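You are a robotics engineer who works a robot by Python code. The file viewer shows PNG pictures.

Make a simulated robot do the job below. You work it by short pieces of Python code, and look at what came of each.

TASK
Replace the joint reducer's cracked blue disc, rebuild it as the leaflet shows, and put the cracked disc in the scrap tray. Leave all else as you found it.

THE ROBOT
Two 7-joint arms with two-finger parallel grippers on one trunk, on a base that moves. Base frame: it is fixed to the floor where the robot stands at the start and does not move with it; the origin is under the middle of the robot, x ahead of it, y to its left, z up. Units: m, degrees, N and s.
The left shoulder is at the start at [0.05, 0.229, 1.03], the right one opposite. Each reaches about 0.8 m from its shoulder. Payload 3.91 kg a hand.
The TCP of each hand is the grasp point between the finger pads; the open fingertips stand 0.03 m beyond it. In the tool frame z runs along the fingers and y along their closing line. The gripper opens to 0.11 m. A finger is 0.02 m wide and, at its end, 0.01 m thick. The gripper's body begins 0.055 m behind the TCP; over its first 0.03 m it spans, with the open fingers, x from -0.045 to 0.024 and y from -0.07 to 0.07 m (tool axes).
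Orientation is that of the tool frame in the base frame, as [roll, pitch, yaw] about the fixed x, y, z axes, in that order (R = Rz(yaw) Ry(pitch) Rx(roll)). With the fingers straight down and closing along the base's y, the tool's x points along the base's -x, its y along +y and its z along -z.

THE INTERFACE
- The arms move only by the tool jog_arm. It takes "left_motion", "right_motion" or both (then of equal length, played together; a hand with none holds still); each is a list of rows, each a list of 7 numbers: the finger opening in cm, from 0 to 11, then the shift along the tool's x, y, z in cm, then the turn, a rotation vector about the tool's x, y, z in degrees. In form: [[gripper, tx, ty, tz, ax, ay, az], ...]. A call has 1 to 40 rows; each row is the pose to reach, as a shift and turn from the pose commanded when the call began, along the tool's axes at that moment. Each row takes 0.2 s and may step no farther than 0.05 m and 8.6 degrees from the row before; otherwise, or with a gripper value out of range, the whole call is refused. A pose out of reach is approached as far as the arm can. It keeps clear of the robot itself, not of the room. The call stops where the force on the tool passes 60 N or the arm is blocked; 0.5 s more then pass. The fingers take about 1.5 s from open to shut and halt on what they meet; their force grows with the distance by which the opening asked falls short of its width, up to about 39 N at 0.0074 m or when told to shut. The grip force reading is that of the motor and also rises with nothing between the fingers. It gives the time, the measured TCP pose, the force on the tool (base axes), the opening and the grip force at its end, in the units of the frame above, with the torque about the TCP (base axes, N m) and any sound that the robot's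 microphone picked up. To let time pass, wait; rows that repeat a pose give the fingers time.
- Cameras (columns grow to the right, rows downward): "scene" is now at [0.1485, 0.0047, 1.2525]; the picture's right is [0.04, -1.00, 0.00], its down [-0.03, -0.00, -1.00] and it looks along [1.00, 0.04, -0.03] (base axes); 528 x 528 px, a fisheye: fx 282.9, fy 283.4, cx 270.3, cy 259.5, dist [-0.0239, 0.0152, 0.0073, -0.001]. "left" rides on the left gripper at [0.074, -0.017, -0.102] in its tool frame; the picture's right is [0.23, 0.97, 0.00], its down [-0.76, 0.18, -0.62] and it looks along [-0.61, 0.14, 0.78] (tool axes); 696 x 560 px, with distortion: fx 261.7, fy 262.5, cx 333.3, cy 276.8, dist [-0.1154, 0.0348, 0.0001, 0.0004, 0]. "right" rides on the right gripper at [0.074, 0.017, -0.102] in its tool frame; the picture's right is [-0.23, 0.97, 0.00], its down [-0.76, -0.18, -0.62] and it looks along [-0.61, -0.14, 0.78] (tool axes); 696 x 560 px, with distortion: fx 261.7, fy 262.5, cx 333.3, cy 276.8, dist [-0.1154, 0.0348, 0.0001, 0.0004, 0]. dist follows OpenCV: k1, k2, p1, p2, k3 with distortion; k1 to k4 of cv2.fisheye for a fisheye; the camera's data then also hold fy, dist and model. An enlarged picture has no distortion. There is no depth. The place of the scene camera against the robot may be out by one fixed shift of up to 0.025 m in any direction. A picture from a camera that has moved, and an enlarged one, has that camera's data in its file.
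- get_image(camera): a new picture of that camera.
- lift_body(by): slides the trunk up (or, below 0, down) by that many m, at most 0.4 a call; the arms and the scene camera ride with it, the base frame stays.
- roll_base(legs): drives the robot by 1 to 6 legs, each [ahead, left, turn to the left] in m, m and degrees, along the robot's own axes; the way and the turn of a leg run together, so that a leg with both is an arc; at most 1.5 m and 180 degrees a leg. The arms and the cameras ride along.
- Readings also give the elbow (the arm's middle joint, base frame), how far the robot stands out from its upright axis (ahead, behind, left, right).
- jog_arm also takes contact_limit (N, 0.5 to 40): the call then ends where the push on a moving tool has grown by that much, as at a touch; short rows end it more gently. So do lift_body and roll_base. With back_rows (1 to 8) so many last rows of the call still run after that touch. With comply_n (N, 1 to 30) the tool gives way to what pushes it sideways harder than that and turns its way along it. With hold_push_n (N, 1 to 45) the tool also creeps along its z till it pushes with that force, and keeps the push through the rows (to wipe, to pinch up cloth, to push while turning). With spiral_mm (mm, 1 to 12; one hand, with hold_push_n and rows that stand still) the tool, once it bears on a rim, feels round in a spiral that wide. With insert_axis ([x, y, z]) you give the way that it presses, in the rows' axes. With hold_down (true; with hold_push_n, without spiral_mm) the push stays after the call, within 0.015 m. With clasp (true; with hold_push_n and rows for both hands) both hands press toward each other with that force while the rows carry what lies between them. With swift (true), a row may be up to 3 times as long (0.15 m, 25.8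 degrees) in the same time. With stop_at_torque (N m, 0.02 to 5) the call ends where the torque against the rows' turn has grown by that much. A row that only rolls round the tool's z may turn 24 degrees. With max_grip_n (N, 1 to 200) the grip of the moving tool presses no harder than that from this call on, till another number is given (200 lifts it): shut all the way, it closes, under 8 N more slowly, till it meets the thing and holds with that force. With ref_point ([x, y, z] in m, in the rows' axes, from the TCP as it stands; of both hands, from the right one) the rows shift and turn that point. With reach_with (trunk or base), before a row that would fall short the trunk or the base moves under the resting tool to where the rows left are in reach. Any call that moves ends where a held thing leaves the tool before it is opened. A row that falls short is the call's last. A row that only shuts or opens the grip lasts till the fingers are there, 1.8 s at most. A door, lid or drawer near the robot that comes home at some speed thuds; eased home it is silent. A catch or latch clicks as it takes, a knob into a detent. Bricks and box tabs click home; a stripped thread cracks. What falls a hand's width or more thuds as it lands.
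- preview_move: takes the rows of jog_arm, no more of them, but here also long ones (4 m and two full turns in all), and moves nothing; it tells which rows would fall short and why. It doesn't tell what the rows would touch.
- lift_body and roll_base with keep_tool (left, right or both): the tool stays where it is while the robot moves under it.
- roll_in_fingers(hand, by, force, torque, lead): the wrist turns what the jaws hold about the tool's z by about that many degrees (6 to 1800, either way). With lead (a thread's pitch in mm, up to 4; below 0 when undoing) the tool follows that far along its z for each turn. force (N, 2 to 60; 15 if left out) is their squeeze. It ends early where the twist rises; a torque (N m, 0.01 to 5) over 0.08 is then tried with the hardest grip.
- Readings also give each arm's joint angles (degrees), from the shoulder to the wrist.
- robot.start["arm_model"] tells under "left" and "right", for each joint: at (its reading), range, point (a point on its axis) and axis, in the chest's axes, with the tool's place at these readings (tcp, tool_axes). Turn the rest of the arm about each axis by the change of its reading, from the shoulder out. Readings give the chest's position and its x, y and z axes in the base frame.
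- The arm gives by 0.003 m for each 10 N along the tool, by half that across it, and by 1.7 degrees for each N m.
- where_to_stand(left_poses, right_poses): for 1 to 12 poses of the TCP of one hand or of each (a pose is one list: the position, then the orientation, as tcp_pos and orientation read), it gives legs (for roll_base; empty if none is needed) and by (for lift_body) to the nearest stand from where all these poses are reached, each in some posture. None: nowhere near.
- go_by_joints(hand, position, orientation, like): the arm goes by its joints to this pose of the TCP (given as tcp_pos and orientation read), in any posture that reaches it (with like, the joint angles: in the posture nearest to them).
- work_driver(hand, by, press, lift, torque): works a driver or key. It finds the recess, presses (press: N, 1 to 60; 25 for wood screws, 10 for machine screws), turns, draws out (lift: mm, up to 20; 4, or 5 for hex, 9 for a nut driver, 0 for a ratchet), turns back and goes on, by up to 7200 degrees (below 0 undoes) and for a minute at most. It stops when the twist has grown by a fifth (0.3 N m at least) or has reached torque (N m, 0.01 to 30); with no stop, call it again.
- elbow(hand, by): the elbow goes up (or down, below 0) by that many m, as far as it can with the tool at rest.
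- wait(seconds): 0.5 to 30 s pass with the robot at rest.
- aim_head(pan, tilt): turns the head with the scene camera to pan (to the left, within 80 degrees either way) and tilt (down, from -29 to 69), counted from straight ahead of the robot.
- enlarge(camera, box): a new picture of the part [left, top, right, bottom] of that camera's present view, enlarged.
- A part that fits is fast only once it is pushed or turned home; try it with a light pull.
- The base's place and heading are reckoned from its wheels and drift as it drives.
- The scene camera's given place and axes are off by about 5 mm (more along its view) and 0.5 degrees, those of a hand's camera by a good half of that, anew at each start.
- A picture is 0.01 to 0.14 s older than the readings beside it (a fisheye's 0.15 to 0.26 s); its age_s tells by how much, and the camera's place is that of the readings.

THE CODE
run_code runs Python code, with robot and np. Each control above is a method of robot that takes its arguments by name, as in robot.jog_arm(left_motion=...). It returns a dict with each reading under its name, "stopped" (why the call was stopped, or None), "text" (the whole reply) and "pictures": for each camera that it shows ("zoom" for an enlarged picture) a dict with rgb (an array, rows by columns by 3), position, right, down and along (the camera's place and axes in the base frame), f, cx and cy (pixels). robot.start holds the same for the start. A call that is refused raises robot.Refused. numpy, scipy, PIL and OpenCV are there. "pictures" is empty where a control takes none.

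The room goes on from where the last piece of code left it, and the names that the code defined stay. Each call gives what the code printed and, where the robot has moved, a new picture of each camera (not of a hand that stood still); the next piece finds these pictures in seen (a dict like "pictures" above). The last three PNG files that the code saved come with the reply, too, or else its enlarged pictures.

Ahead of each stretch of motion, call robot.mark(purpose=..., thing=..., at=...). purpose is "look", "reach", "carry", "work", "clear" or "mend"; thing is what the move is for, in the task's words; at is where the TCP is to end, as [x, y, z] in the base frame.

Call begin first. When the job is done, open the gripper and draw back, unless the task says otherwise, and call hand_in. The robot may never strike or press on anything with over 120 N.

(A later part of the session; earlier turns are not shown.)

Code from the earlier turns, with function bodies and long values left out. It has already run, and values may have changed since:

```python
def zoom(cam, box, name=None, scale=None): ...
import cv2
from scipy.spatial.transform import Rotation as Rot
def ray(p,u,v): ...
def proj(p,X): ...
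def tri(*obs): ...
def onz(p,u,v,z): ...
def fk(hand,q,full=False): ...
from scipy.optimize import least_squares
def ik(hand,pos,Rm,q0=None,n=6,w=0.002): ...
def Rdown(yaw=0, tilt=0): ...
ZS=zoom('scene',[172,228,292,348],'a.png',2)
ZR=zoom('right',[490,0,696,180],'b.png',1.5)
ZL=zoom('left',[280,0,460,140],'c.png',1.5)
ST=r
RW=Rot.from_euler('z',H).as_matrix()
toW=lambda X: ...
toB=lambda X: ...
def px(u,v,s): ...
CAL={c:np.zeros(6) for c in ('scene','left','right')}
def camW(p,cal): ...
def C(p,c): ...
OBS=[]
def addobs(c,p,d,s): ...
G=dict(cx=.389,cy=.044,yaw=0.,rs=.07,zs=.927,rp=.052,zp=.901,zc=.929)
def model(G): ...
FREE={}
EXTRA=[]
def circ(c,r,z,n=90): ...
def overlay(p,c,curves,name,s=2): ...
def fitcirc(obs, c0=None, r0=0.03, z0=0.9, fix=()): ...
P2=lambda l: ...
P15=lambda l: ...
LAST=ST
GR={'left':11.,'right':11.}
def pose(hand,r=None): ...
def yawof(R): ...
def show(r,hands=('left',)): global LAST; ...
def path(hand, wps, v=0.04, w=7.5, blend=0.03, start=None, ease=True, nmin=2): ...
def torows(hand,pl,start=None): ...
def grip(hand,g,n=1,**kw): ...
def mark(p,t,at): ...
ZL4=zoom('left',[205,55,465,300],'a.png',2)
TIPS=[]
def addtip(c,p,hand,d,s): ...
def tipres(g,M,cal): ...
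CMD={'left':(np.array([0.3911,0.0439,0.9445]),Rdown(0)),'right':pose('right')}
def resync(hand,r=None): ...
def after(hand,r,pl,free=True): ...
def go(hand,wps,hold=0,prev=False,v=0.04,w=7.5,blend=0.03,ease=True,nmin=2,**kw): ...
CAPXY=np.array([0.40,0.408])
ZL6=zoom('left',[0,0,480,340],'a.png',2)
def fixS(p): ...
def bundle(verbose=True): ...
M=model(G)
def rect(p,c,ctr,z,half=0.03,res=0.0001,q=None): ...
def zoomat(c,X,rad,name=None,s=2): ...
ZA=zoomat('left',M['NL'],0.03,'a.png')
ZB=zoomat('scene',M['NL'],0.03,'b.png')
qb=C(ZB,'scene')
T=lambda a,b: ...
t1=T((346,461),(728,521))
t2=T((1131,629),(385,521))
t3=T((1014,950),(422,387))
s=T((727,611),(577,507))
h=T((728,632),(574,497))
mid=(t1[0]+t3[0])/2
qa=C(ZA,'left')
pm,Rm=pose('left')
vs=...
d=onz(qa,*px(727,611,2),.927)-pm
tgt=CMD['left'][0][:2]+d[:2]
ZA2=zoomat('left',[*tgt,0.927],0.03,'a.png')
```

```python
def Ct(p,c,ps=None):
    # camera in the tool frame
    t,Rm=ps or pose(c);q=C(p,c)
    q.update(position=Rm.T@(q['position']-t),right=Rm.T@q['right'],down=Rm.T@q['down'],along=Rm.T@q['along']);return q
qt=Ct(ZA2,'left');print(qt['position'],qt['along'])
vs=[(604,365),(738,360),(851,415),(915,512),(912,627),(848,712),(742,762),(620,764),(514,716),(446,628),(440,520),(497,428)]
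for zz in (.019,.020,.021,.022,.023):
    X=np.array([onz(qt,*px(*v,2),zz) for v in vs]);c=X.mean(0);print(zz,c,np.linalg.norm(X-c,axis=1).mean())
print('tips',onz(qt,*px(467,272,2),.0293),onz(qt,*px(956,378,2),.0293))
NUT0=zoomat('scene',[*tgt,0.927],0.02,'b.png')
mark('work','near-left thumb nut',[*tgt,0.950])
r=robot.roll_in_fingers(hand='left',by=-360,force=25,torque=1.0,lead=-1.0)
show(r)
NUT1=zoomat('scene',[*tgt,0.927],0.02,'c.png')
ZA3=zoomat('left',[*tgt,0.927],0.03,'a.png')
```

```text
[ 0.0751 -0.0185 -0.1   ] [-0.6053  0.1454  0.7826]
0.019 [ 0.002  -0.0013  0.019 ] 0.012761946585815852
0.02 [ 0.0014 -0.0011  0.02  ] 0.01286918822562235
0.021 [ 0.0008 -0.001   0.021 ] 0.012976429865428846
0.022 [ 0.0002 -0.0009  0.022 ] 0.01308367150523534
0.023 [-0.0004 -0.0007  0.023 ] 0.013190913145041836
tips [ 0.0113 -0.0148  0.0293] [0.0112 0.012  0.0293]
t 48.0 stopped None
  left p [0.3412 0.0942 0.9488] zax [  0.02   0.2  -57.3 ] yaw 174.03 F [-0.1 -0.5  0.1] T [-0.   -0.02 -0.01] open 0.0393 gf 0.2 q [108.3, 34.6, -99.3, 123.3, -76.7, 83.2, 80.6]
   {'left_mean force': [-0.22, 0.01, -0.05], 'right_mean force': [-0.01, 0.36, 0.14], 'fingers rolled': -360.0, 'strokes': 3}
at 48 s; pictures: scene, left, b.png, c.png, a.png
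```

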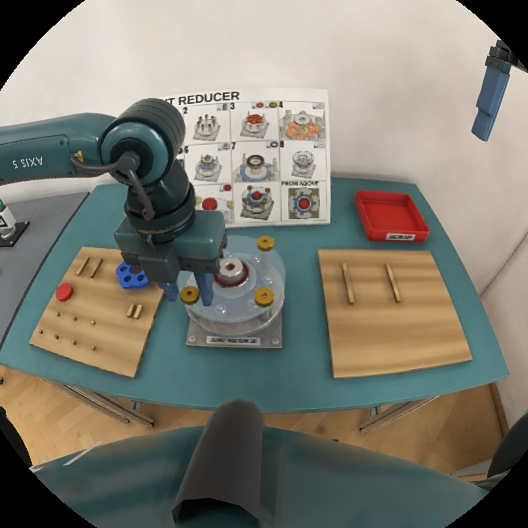

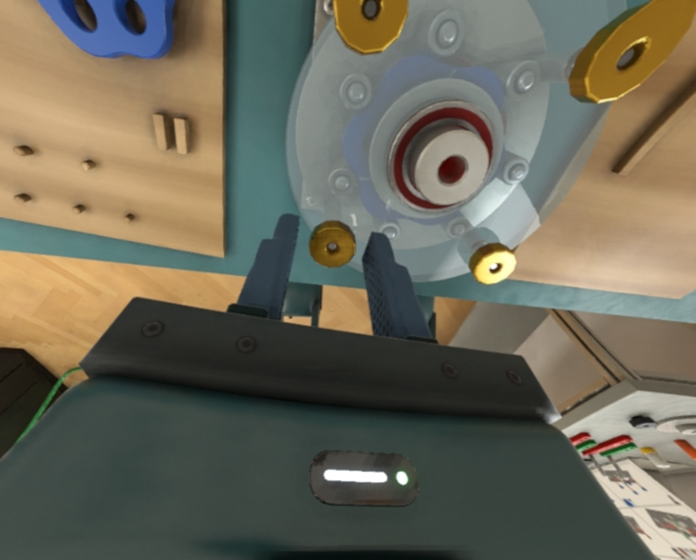

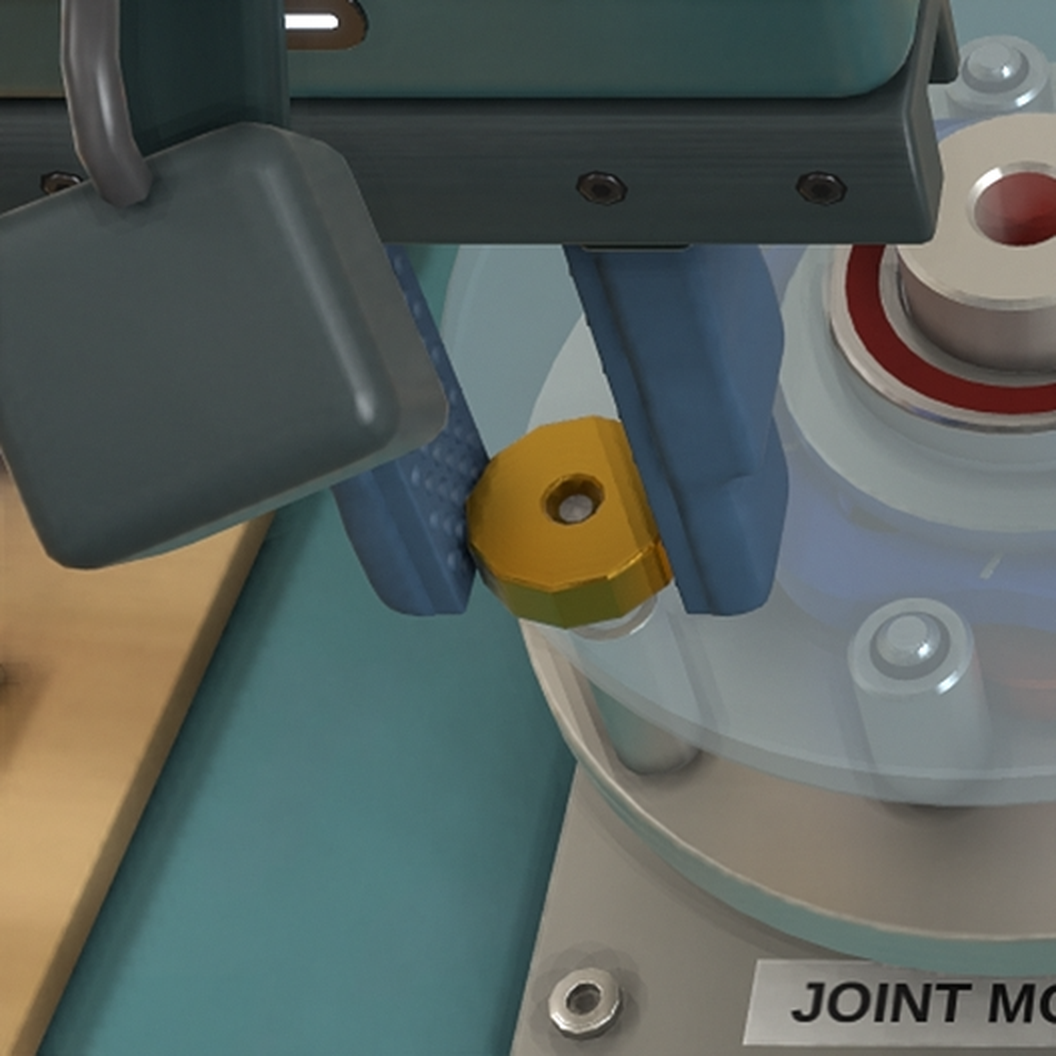

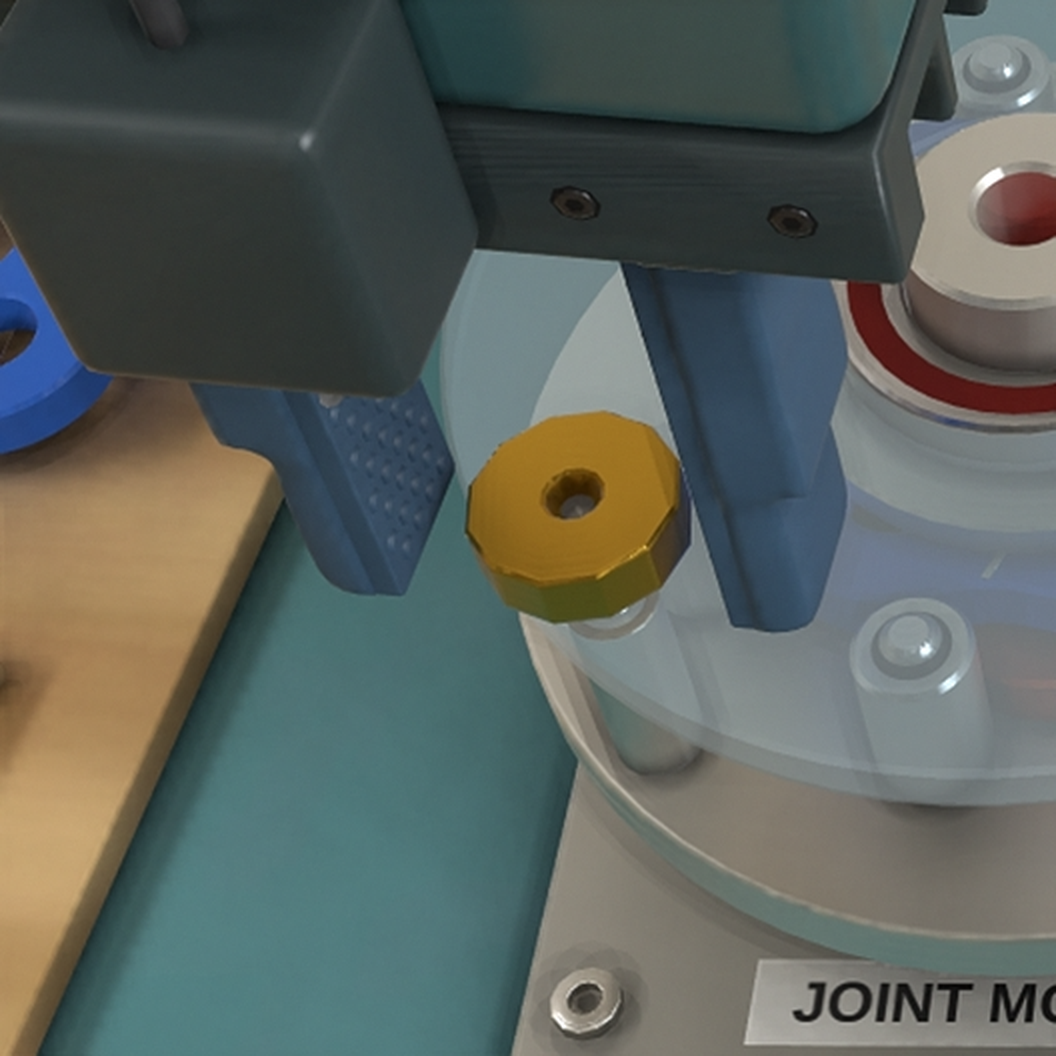

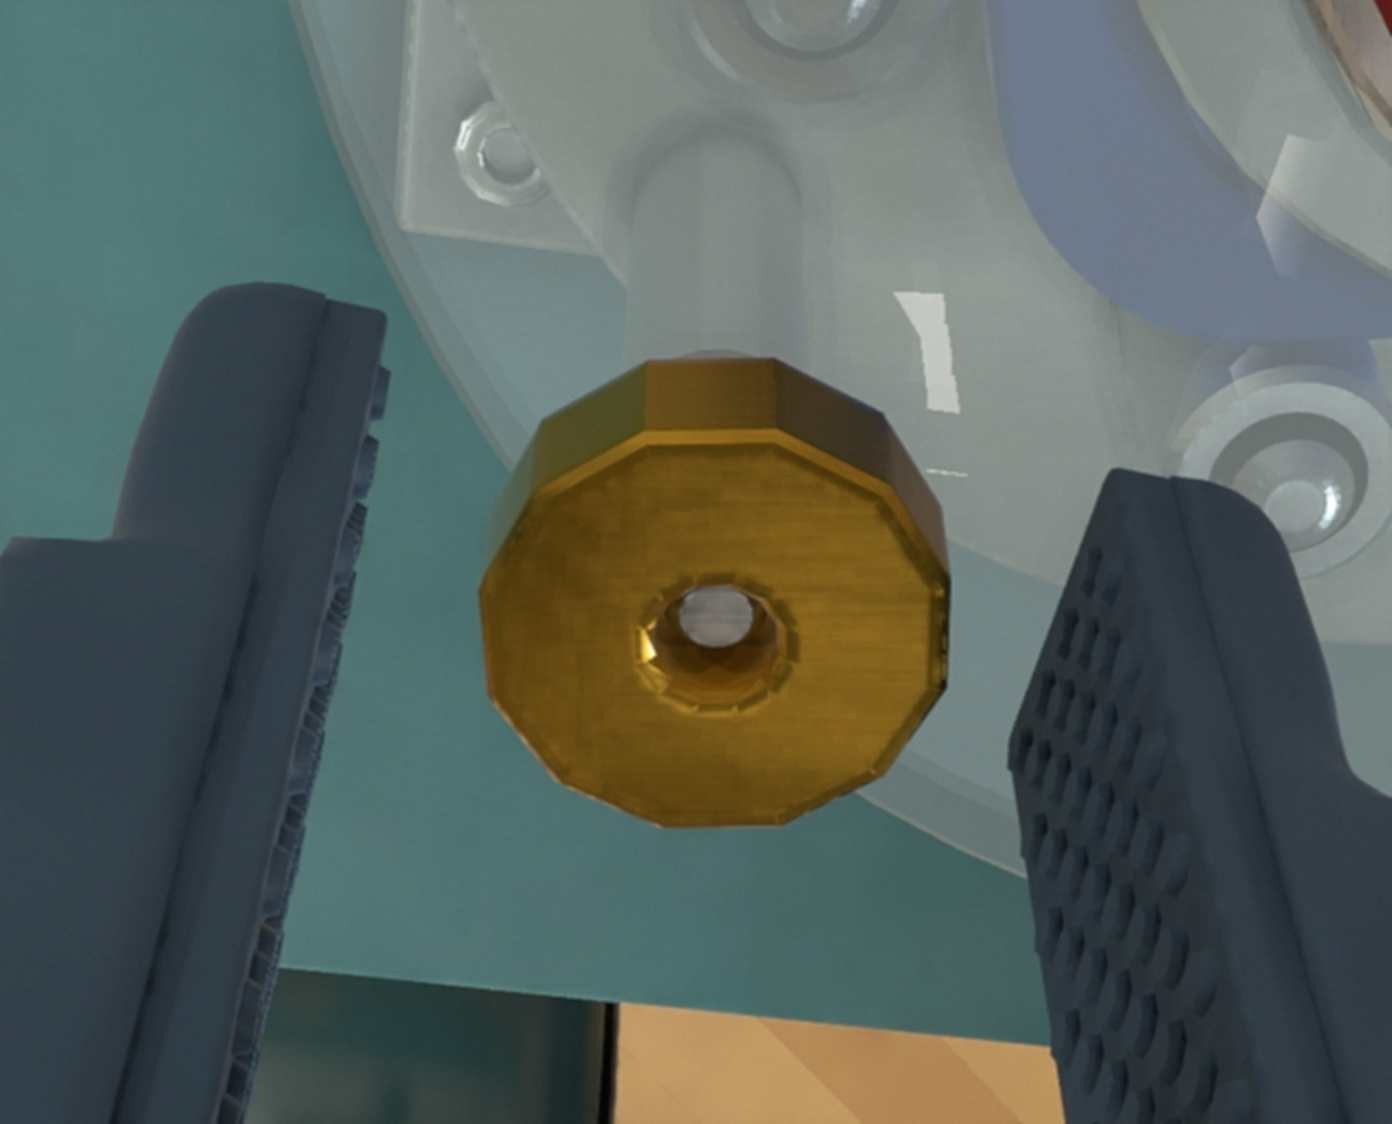

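```python
def nomcam(s):
    a,t=np.radians(13.15)*s,np.radians(38.55)
    right=np.array([np.sin(a),np.cos(a),0]);h=np.array([-np.cos(a),np.sin(a),0])
    along=h*np.sin(t)+np.array([0,0,np.cos(t)]);down=np.cross(along,right)
    return np.array([.074,-.017*s,-.102]),np.stack([right,down,along],1)
NOM={'left':nomcam(1),'right':nomcam(-1)}
def Ct(p,c,cal=None):
    cal=CAL[c] if cal is None else cal
    o,Rc=NOM[c];o=o+Rc@cal[:3];Rc=Rc@Rot.from_rotvec(cal[3:]).as_matrix()
    q=dict(p);q.update(position=o,right=Rc[:,0],down=Rc[:,1],along=Rc[:,2]);return q
def Cw(p,c,ps,cal=None):
    q=Ct(p,c,cal);t,Rm=ps
    q.update(position=t+Rm@q['position'],right=Rm@q['right'],down=Rm@q['down'],along=Rm@q['along']);return q
def toolfromcam(p,c):
    q=camW(p,np.zeros(6));Rw=np.stack([q['right'],q['down'],q['along']],1);o,Rc=NOM[c];Rm=Rw@Rc.T
    return q['position']-Rm@o,Rm
addtip('left',ZA3,'left',{(1,-1):(386,313),(1,1):(1113,467),(-1,1):(1007,762)},2)
TIPS.append(('left',ZA2,(np.array([0.3419,0.0942,0.9489]),Rdown(0)),0.0251,(1,-1),px(467,272,2)))
TIPS.append(('left',ZA2,(np.array([0.3419,0.0942,0.9489]),Rdown(0)),0.0251,(1,1),px(956,378,2)))
addobs('left',ZA2,dict(NL=(675,557),p5=(60,177)),2)
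addobs('left',ZA3,dict(NL=(716,614),p5=(1296,505)),2)
ZA4=zoom('left',[150,0,640,300],'a.png',2)
print(toolfromcam(ZA2,'left')[0],toolfromcam(ZA3,'left')[0],toolfromcam(ZA,'left')[0],toolfromcam(ZA4,'left')[0])
for nm,p,uv in (('yaw0',ZA2,(675,557)),('yaw174',ZA3,(716,614))):
    print(nm,onz(Ct(p,'left'),*px(*uv,2),.022))
for t in TIPS:
    if t[0]=='left': print(t[3],t[4],onz(Ct(t[1],'left'),*t[5],.0295))
```

```text
[0.3413 0.0933 0.9491] [0.3389 0.093  0.9499] [0.3417 0.0934 0.968 ] [0.3389 0.093  0.9499]
yaw0 [ 0.0006 -0.0003  0.022 ]
yaw174 [ 0.0009 -0.0004  0.022 ]
0.0593 (1, -1) [ 0.0108 -0.0312  0.0295]
0.0593 (1, 1) [0.0105 0.0302 0.0295]
0.0593 (-1, 1) [-0.0081  0.0304  0.0295]
0.0378 (1, -1) [ 0.0107 -0.0203  0.0295]
0.0378 (1, 1) [0.0107 0.0195 0.0295]
0.0378 (-1, 1) [-0.0095  0.0195  0.0295]
0.0393 (1, -1) [ 0.0106 -0.0208  0.0295]
0.0393 (1, 1) [0.0107 0.0199 0.0295]
0.0393 (-1, 1) [-0.0098  0.0201  0.0295]
0.0251 (1, -1) [ 0.0106 -0.0139  0.0295]
0.0251 (1, 1) [0.0106 0.013  0.0295]
at 48 s; pictures: a.png
```

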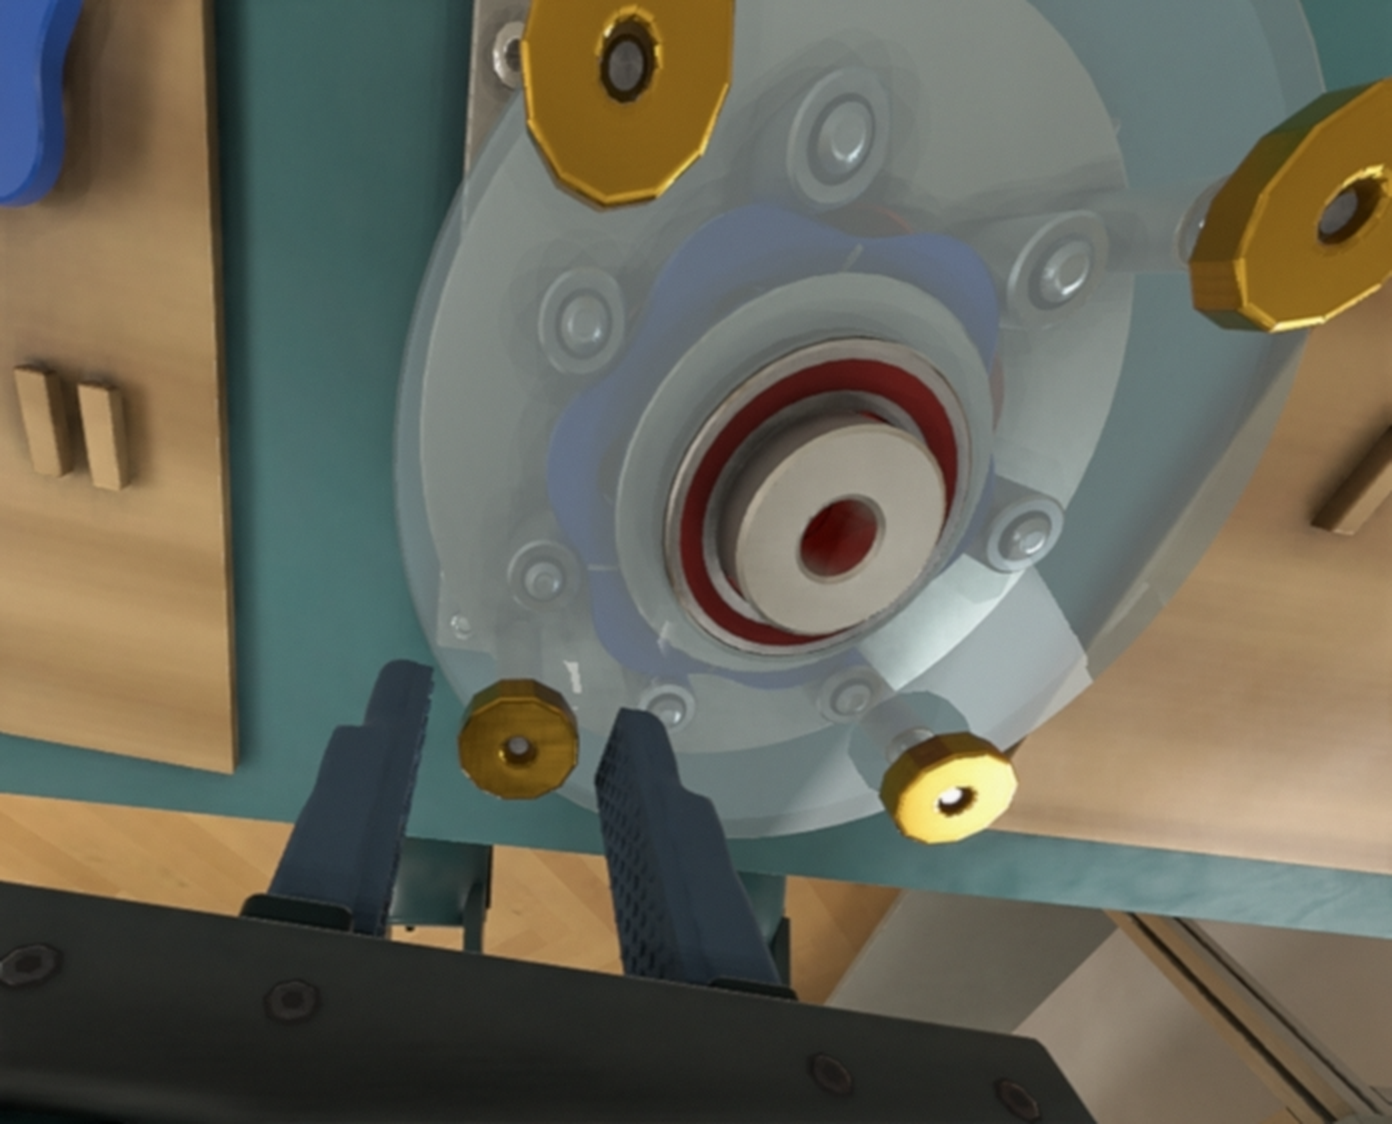

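```python
addobs('left',ZA4,dict(FL=(625,63),FR=(1340,211),NR=(950,796),NL=(518,745),p2=(845,138),p1=(1067,268),p0=(1028,538),p6=(850,697),p5=(668,710),p4=(541,580),p3=(582,323),lbNR=(234,773)),2)
TP={}   # picture key -> list of tool poses (readings)
def key(c,p): return (c,)+tuple(np.round(p['position'],4)) if c!='scene' else ('scene',)
def bundle(verbose=True):
    gk=list(G);M0=model(G);names={}
    for c,p,d in OBS:
        for k in d:
            if k not in M0: names.setdefault(k,[]).append((C(p,c),*d[k]))
    names={k:v for k,v in names.items() if max(np.linalg.norm(a[0]['position']-v[0][0]['position']) for a in v)>.02};fk_=list(names)
    pics={key(c,p):(c,p) for c,p,d in OBS if c!='scene'};keys=list(pics)
    T0={}
    for k,(c,p) in pics.items():
        l=[toolfromcam(p,c)]+TP.get(k,[]);T0[k]=(np.mean([a[0] for a in l],0),Rot.from_matrix([a[1] for a in l]).mean().as_matrix(),len(l)**.5)
    tkeys=sorted({tuple(t[2][0].round(4)) for t in TIPS if t[0]=='scene'})
    x0=np.r_[[G[k] for k in gk],np.concatenate([CAL[c] for c in CAL]),np.zeros(6*len(keys)+3*len(tkeys)),np.concatenate([tri(*names[k])[0] for k in fk_])]
    n1=len(gk);n2=n1+18;n3=n2+6*len(keys);n4=n3+3*len(tkeys)
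    def res(x,out=False):
        g=dict(zip(gk,x[:n1]));cal=dict(zip(CAL,x[n1:n2].reshape(3,6)));nz=dict(zip(keys,x[n2:n3].reshape(-1,6)));tz=dict(zip(tkeys,x[n3:n4].reshape(-1,3)))
        M=model(g);M.update(zip(fk_,x[n4:].reshape(-1,3)));R=[];rep=[];qs=camW(ZS,cal['scene'])
        def sc(p): q=dict(p);q.update({k:qs[k] for k in ('position','right','down','along')});return q
        for (c,p,d) in OBS:
            ks=[k for k in d if k in M]
            if not ks: continue
            if c=='scene': q=sc(p)
            else:
                k=key(c,p);q=Cw(p,c,(T0[k][0]+nz[k][:3],Rot.from_rotvec(nz[k][3:]).as_matrix()@T0[k][1]),cal[c])
            dd=proj(q,[M[k] for k in ks])-np.array([d[k] for k in ks]);R.append(dd.ravel()/1.0);rep.append((c,float(np.abs(dd).max().round(1)),ks[np.abs(dd).max(1).argmax()]))
        for k,e in nz.items(): R.append(e*T0[k][2]/np.r_[[.001]*3,[.003]*3])
        for e in tz.values(): R.append(e/.001)
        R.append(cal['scene']/np.r_[[.015]*3,[.007]*3])
        for c in ('left','right'): R.append(cal[c]/np.r_[.002,.002,.003,[.004]*3])
        R.append([(g['fx']-.01)/.0005,(g['fz']-.03)/.001,g['fd']/.001])
        for c,p,(t,Rm),op,(sx,sy),uv in TIPS:
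            X=np.array([sx*g['fx'],sy*(op/2+g['fd']),g['fz']])
            R.append((proj(sc(p),t+Rm@X+tz[tuple(t.round(4))])[0]-uv)/1.5 if c=='scene' else (proj(Ct(p,c,cal[c]),X)[0]-uv)/1.5)
        for f in EXTRA: R.append(np.atleast_1d(f(g,M,cal)))
        return (g,cal,M,rep,nz,tz) if out else np.concatenate(R)
    s=least_squares(res,x0,x_scale=0.001,loss='soft_l1',f_scale=2,max_nfev=25)
    g,cal,M,rep,nz,tz=res(s.x,True);G.update(g);CAL.update(cal);FREE.update({k:M[k] for k in fk_})
    if verbose:
        cov=np.linalg.pinv(s.jac.T@s.jac);sd=np.sqrt(np.diag(cov))
        print({k:(round(float(v),4),round(float(e),4)) for k,v,e in zip(gk,s.x,sd)});print({c:(v[:3].round(4),np.degrees(v[3:]).round(2)) for c,v in CAL.items()});print(rep)
        for k,v in nz.items(): print(k[0],T0[k][0]+v[:3],(v[:3]*1000).round(1),np.degrees(v[3:]).round(2))
        print([(v*1000).round(1) for v in tz.values()])
TP[key('left',ZA4)]=[pose('left')];TP[key('left',ZA2)]=[(np.array([0.3419,0.0942,0.9489]),Rdown(-.07))];TP[key('left',ZA)]=[(np.array([0.3411,0.093,0.9673]),Rdown(-.07))]
TP[key('left',ZL6)]=[(np.array([0.4004,0.4081,0.8578]),Rdown(.13))];TP[key('left',ZL4)]=[(np.array([0.3883,0.0466,0.9965]),Rdown(-.07))]
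TP[key('left',ZL)]=[pose('left',ST)];TP[key('right',ZR)]=[pose('right',ST)]
bundle()
print(FREE['lbFR'],FREE['d0'])
for nm,p,uv in (('yaw0',ZA2,(675,557)),('yaw174',ZA3,(716,614))):
    print(nm,onz(Ct(p,'left'),*px(*uv,2),.022))
mark('work','near-left thumb nut',[*tgt,0.957])
r=robot.roll_in_fingers(hand='left',by=-1800,force=15,lead=-1.0)
show(r)
NUT2=zoomat('scene',[*tgt,0.927],0.02,'c.png')
ZA5=zoomat('left',[*tgt,0.932],0.03,'a.png')
```

```text
{'cx': (0.389, 0.0004), 'cy': (0.0443, 0.0003), 'yaw': (-0.009, 0.0019), 'rs': (0.069, 0.0002), 'zs': (0.927, 0.0011), 'rp': (0.0519, 0.0001), 'zp': (0.9015, 0.0011), 'zc': (0.9285, 0.0012), 'fx': (0.0101, 0.0001), 'fz': (0.0297, 0.0009), 'fd': (0.0009, 0.0001)}
{'scene': (array([ 0.0099, -0.0049,  0.0034]), array([0.38, 0.4 , 0.06])), 'left': (array([-0.0001, -0.0017,  0.0022]), array([-0.06,  0.17,  0.04])), 'right': (array([ 0.0002, -0.0003, -0.0024]), array([-0.19,  0.03, -0.09]))}
[('scene', 1.9, 'p1'), ('right', 2.7, 'p5'), ('left', 1.1, 'p2'), ('scene', 2.9, 'lbNR'), ('left', 1.3, 'g1'), ('scene', 1.0, 'rbNL'), ('right', 2.7, 'p0'), ('left', 0.4, 'd1'), ('scene', 0.7, 'd4'), ('left', 1.7, 'p2'), ('left', 1.0, 'g1'), ('scene', 2.8, 'FR'), ('left', 0.7, 'g5'), ('scene', 0.9, 'g5'), ('left', 0.9, 'p5'), ('scene', 1.4, 'p2'), ('left', 1.8, 'p5'), ('left', 5.0, 'p5'), ('left', 2.2, 'p6')]
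right [ 0.3691 -0.2837  1.18  ] [-0.1  0.   0.1] [-0.02 -0.05  0.02]
left [0.4928 0.03   1.1825] [-0.4  0.5 -0.9] [ 0.02 -0.04 -0.01]
left [0.3885 0.0471 0.9959] [0.7 0.4 0. ] [ 0.05 -0.06  0.11]
left [0.4005 0.4082 0.8578] [0.6 0.6 0.2] [-0.06 -0.06  0.09]
left [0.3411 0.0922 0.968 ] [-0.3 -1.   0.3] [-0.01  0.05 -0.06]
left [0.3406 0.0935 0.9491] [-1.  -0.3  0.1] [ 0.05  0.08 -0.11]
left [0.3402 0.0935 0.949 ] [ 0.2 -0.1 -0.3] [-0.03 -0.01 -0.01]
[array([-0.1, -0.9, -0.3]), array([0.6, 0.3, 1. ])]
[0.5084 0.1703 0.8266] [0.4552 0.2407 0.8443]
yaw0 [0.0002 0.0001 0.022 ]
yaw174 [ 0.0005 -0.      0.022 ]
t 109.0 stopped None
  left p [0.3414 0.0944 0.952 ] zax [ -0.48  -0.24 -57.29] yaw -85.17 F [-0.3  0.4  0.1] T [-0.03  0.01 -0.01] open 0.0398 gf 0.1 q [131.6, 27.5, -123.3, 123.0, -62.1, 63.1, 172.5]
   {'left_mean force': [-0.28, 0.02, 0.13], 'right_mean force': [0.12, 0.03, -0.02], 'fingers rolled': -820.0, 'strokes': 6}
at 109 s; pictures: scene, left, c.png, a.png
```

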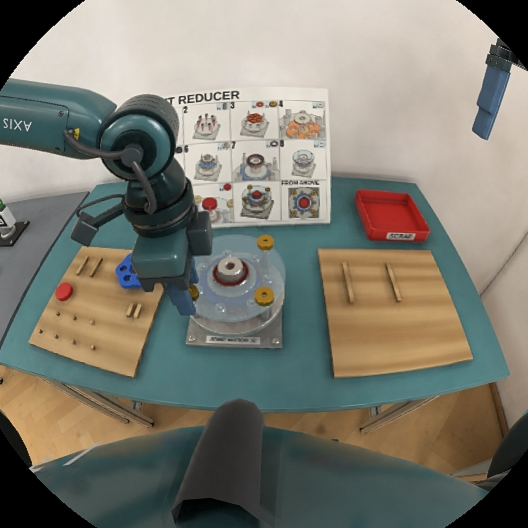

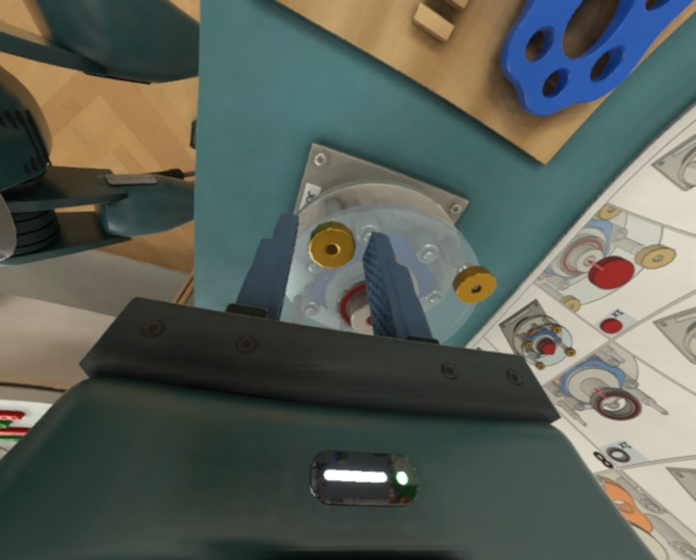

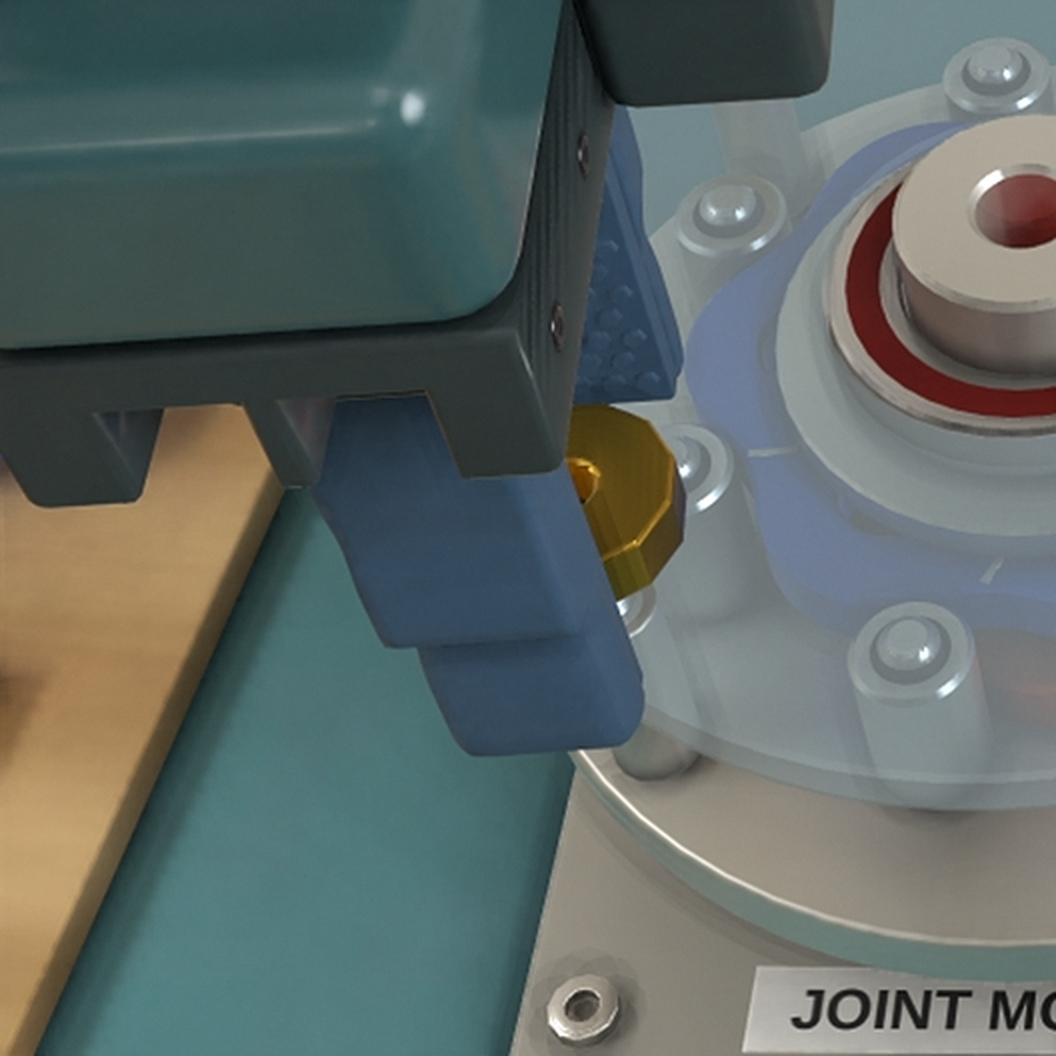

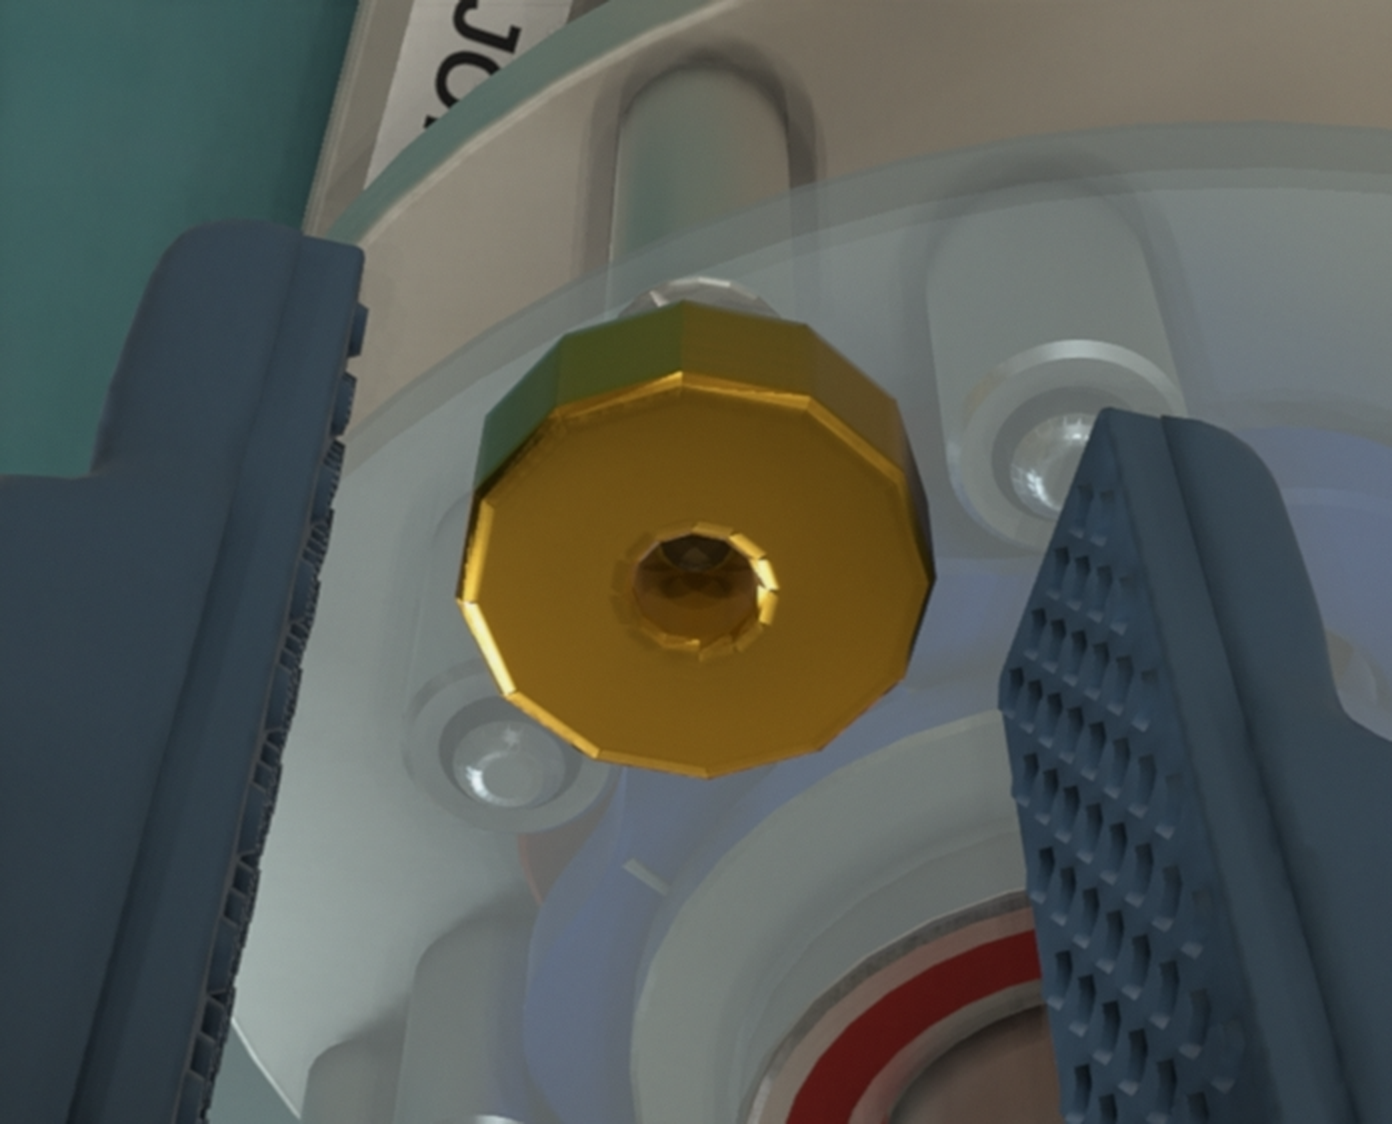

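```python
def rollrows(g,deg,dz_mm=0,step=23.5,ease=True):
    N=2
    while True:
        k=np.arange(1,N+1);sp=np.minimum(1,np.minimum(k,N+1-k)/2.) if ease else np.ones(N)
        if sp.sum()*step>=abs(deg): break
        N+=1
    f=np.cumsum(sp)/sp.sum()
    return [[g,0,0,float(dz_mm*a/10),0,0,float(deg*a)] for a in f]
def jog(hand,rows,quiet=False,**kw):
    global LAST
    r=robot.jog_arm(**{hand+'_motion':rows},**kw);GR[hand]=rows[-1][0]
    p0,R0=CMD[hand];w=rows[-1]
    pl=[(p0+R0@np.array(w[1:4])/100,R0@Rot.from_rotvec(np.radians(w[4:7])).as_matrix())]
    free=not any(k in kw for k in ('hold_push_n','comply_n'))
    if quiet and r['stopped'] is None and free:
        LAST=r;CMD[hand]=pl[-1]
    else: show(r,(hand,));after(hand,r,pl,free)
    return r
qt=Ct(ZA5,'left')
vs=[(681,372),(810,396),(905,475),(935,577),(906,678),(822,750),(708,779),(594,760),(503,695),(457,599),(477,492),(556,407)]
for zz in (.019,.020,.021,.022):
    X=np.array([onz(qt,*px(*v,2),zz) for v in vs]);c=X.mean(0);print(zz,c,np.linalg.norm(X-c,axis=1).mean())
resync('left')
print(robot.preview_move(left_motion=rollrows(3.6,-300,-0.8)[:3])['text'])
jog('left',rollrows(3.6,305))
```

```text
0.019 [ 0.0001 -0.0002  0.019 ] 0.012812520116960132
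0.02 [-0.0005 -0.0001  0.02  ] 0.012920870566656325
0.021 [-0.0011  0.0001  0.021 ] 0.01302922101635251
0.022 [-0.0018  0.0002  0.022 ] 0.013137571466048706
left hand would fall short: row 2, 3 (row 2: joint 3, 7 at its end (1 is at the shoulder); short by 0.002 m and 8.0 degrees; another posture of the arm reaches the last pose; with reach_with the robot looks for a place from which the rows are in reach)
t 112.4 stopped None
  left p [0.3416 0.0932 0.9515] zax [ -0.5   -0.06 -57.29] yaw -30.17 F [-0.3  0.7 -0.4] T [-0.04 -0.03 -0.02] open 0.0358 gf 0.0 q [104.1, 35.4, -94.2, 122.8, -77.6, 87.1, -123.5]
   {"left joints allow a turn about the tool's z of": [50.0, -330.0]}
   meas-cmd [ 0.22 -1.19 -0.5   0.18  0.02  0.  ]
at 112 s; pictures: scene, left
```

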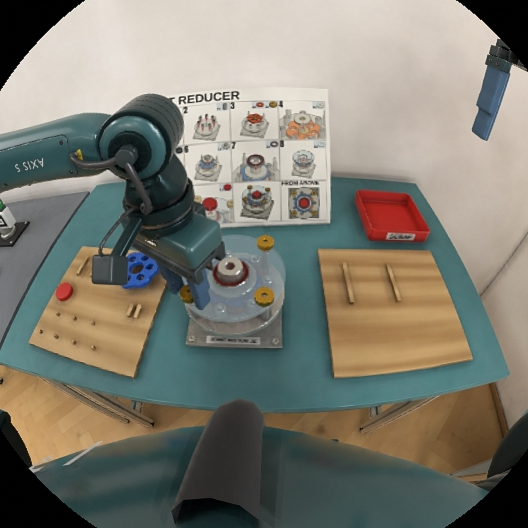

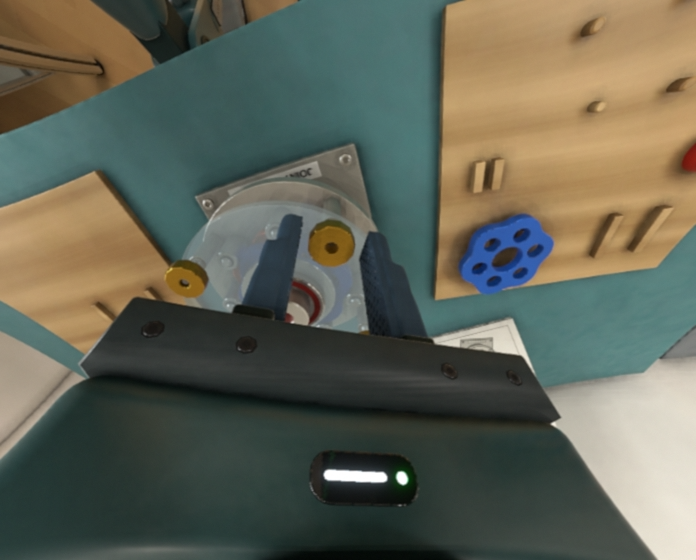

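```python
p0,R0=CMD['left'];Rn=Rdown(yawof(R0));pn=p0+R0@np.array([0,0,.024])-Rn@np.array([0,0,.024])
mark('work','near-left thumb nut',[*pn[:2],0.957])
go('left',[(pn,Rn,0)],hold=3,max_grip_n=20)
def meanF(hand,r): return np.array(r.get(hand+'_mean force',r[hand+'_contact_force']))@RW
def undo_stroke(hand,deg=285,pull=1.0,pitch=1.0):
    rows=rollrows(0,-deg,-pitch*deg/360)
    w=list(rows[-1]);w[3]-=pull/10;rows+=[w]*4
    r=jog(hand,rows,quiet=True);F=meanF(hand,r)
    print('stroke t',r['t'],'F',F.round(1),'T',r[hand+'_wrist_torque'],'open',r[hand+'_opening'],'z',r[hand+'_tcp_pos'][2],'q7',r[hand+'_joint angles'][6],r.get('heard'))
    return F
F=undo_stroke('left')
zoomat('left',[*pn[:2],0.932],0.03,'a.png')
```

```text
t 113.5 stopped None
  left p [0.3403 0.0942 0.9522] zax [  0.09  -0.05 -57.3 ] yaw -30.47 F [ 0.1  1.  -0.2] T [ 0.01 -0.    0.03] open 0.0248 gf 17.9 q [104.2, 35.4, -94.2, 123.3, -78.2, 86.9, -123.2]
   {'left_mean force': [-0.4, -0.13, 0.2], 'right_mean force': [0.02, 0.1, 0.3], "left joints allow a turn about the tool's z of": [50.0, -330.0]}
   meas-cmd [-0.89 -0.14  0.2  -0.05 -0.09 -0.3 ]
stroke t 117.2 F [-3.1 -0.  -2.5] T [-0.02, 0.01, -0.01] open 0.0246 z 0.9525 q7 154.6 None
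at 117 s; pictures: scene, left, a.png
```

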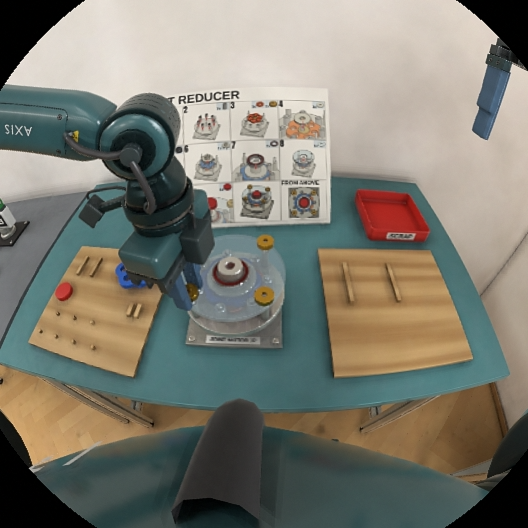

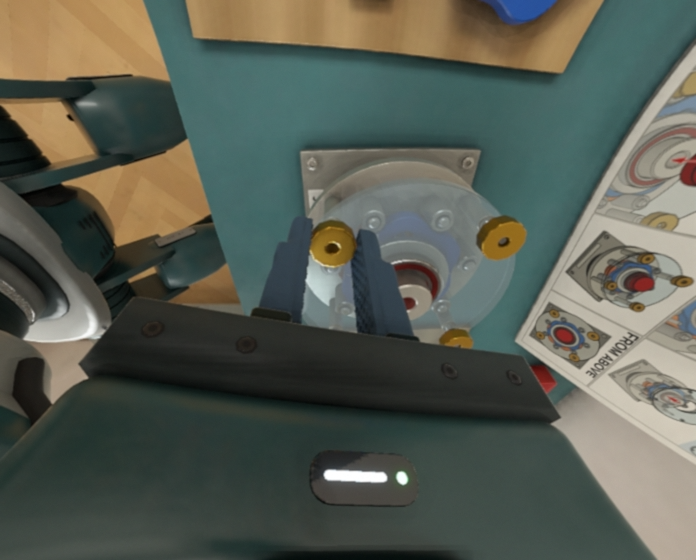

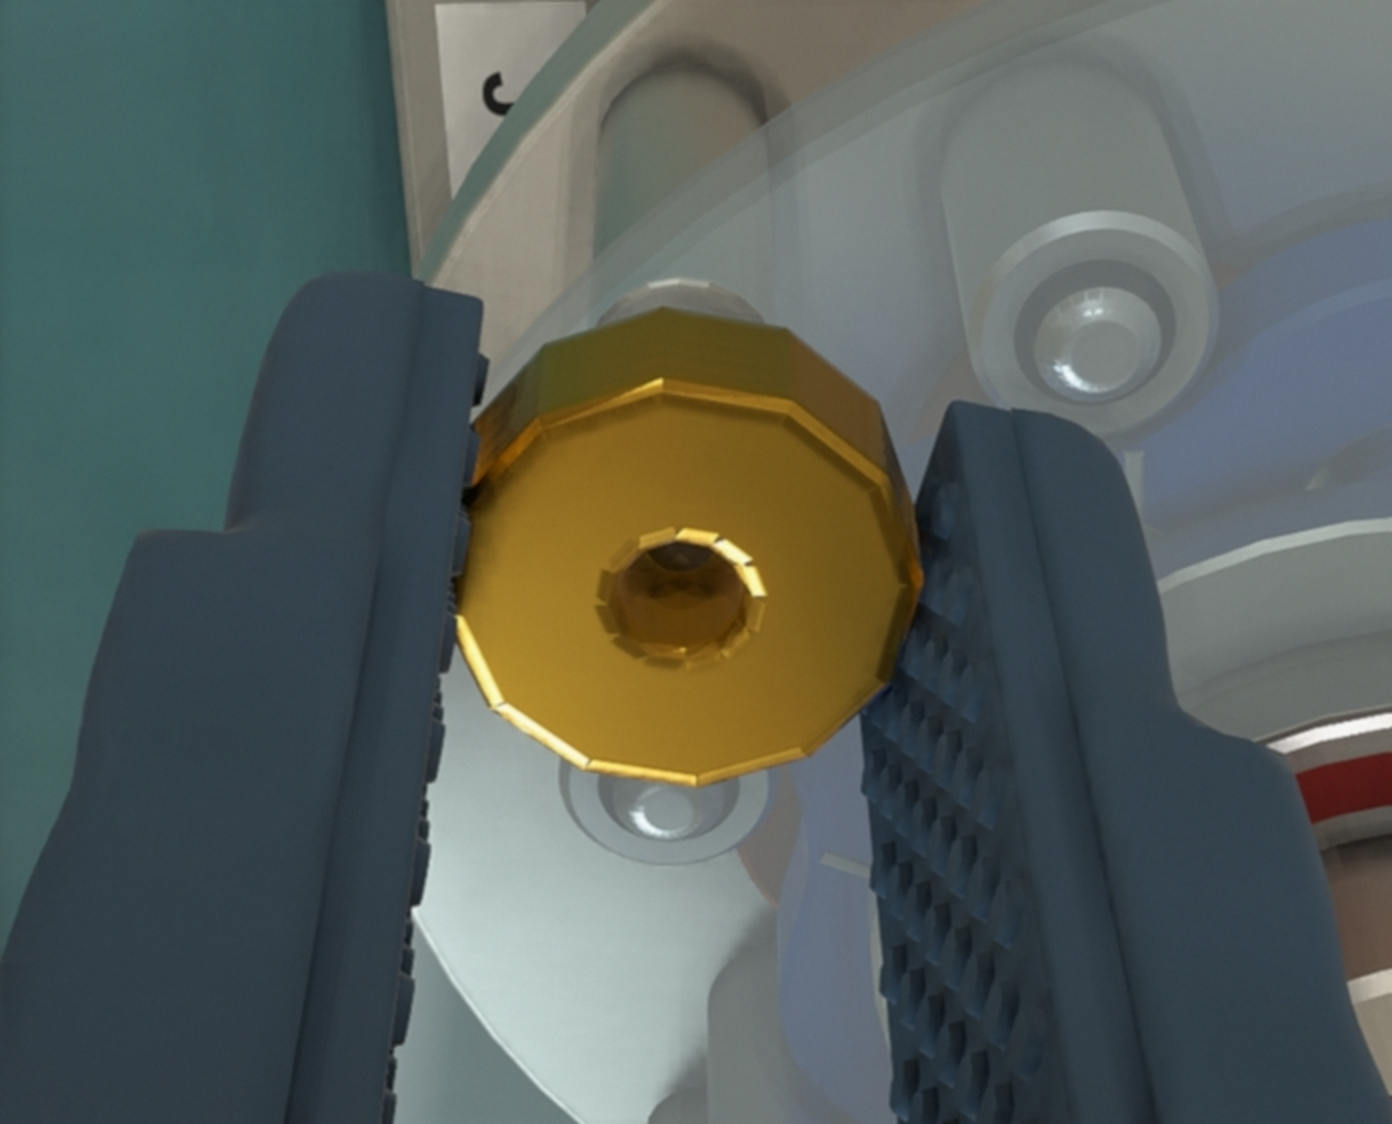

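```python
def rewind(hand,deg,down_mm=0,F=None,gopen=3.5,gain=0.5):
    d=np.zeros(3)
    if F is not None: d=CMD[hand][1].T@np.r_[np.clip(F[:2]*0.015*gain,-.05,.05),0]
    d[2]=down_mm/10
    rows=[[gopen,*d.tolist(),0,0,0]]
    rows+=[[gopen,*d.tolist(),0,0,w[6]] for w in rollrows(gopen,deg)]
    rows+=[[0,*rows[-1][1:]]]
    return jog(hand,rows,quiet=True)
tot=1465
for i in range(6):
    r=rewind('left',285,1.0,F);print('regrip t',r['t'],r['left_opening'],r['left_grip_force'])
    F=undo_stroke('left');tot+=285
    if F[2]>-1.2: break
print(tot,CMD['left'][0])
zoomat('left',[*pn[:2],0.935],0.03,'a.png');zoomat('scene',[*pn[:2],0.935],0.03,'b.png')
```

```text
regrip t 121.6 0.0252 18.9
stroke t 125.2 F [-0.2  0.1 -0.3] T [0.0, 0.0, 0.01] open 0.0251 z 0.9555 q7 154.9 None
1750 [0.341  0.0943 0.9546]
at 125 s; pictures: scene, a.png, b.png
```

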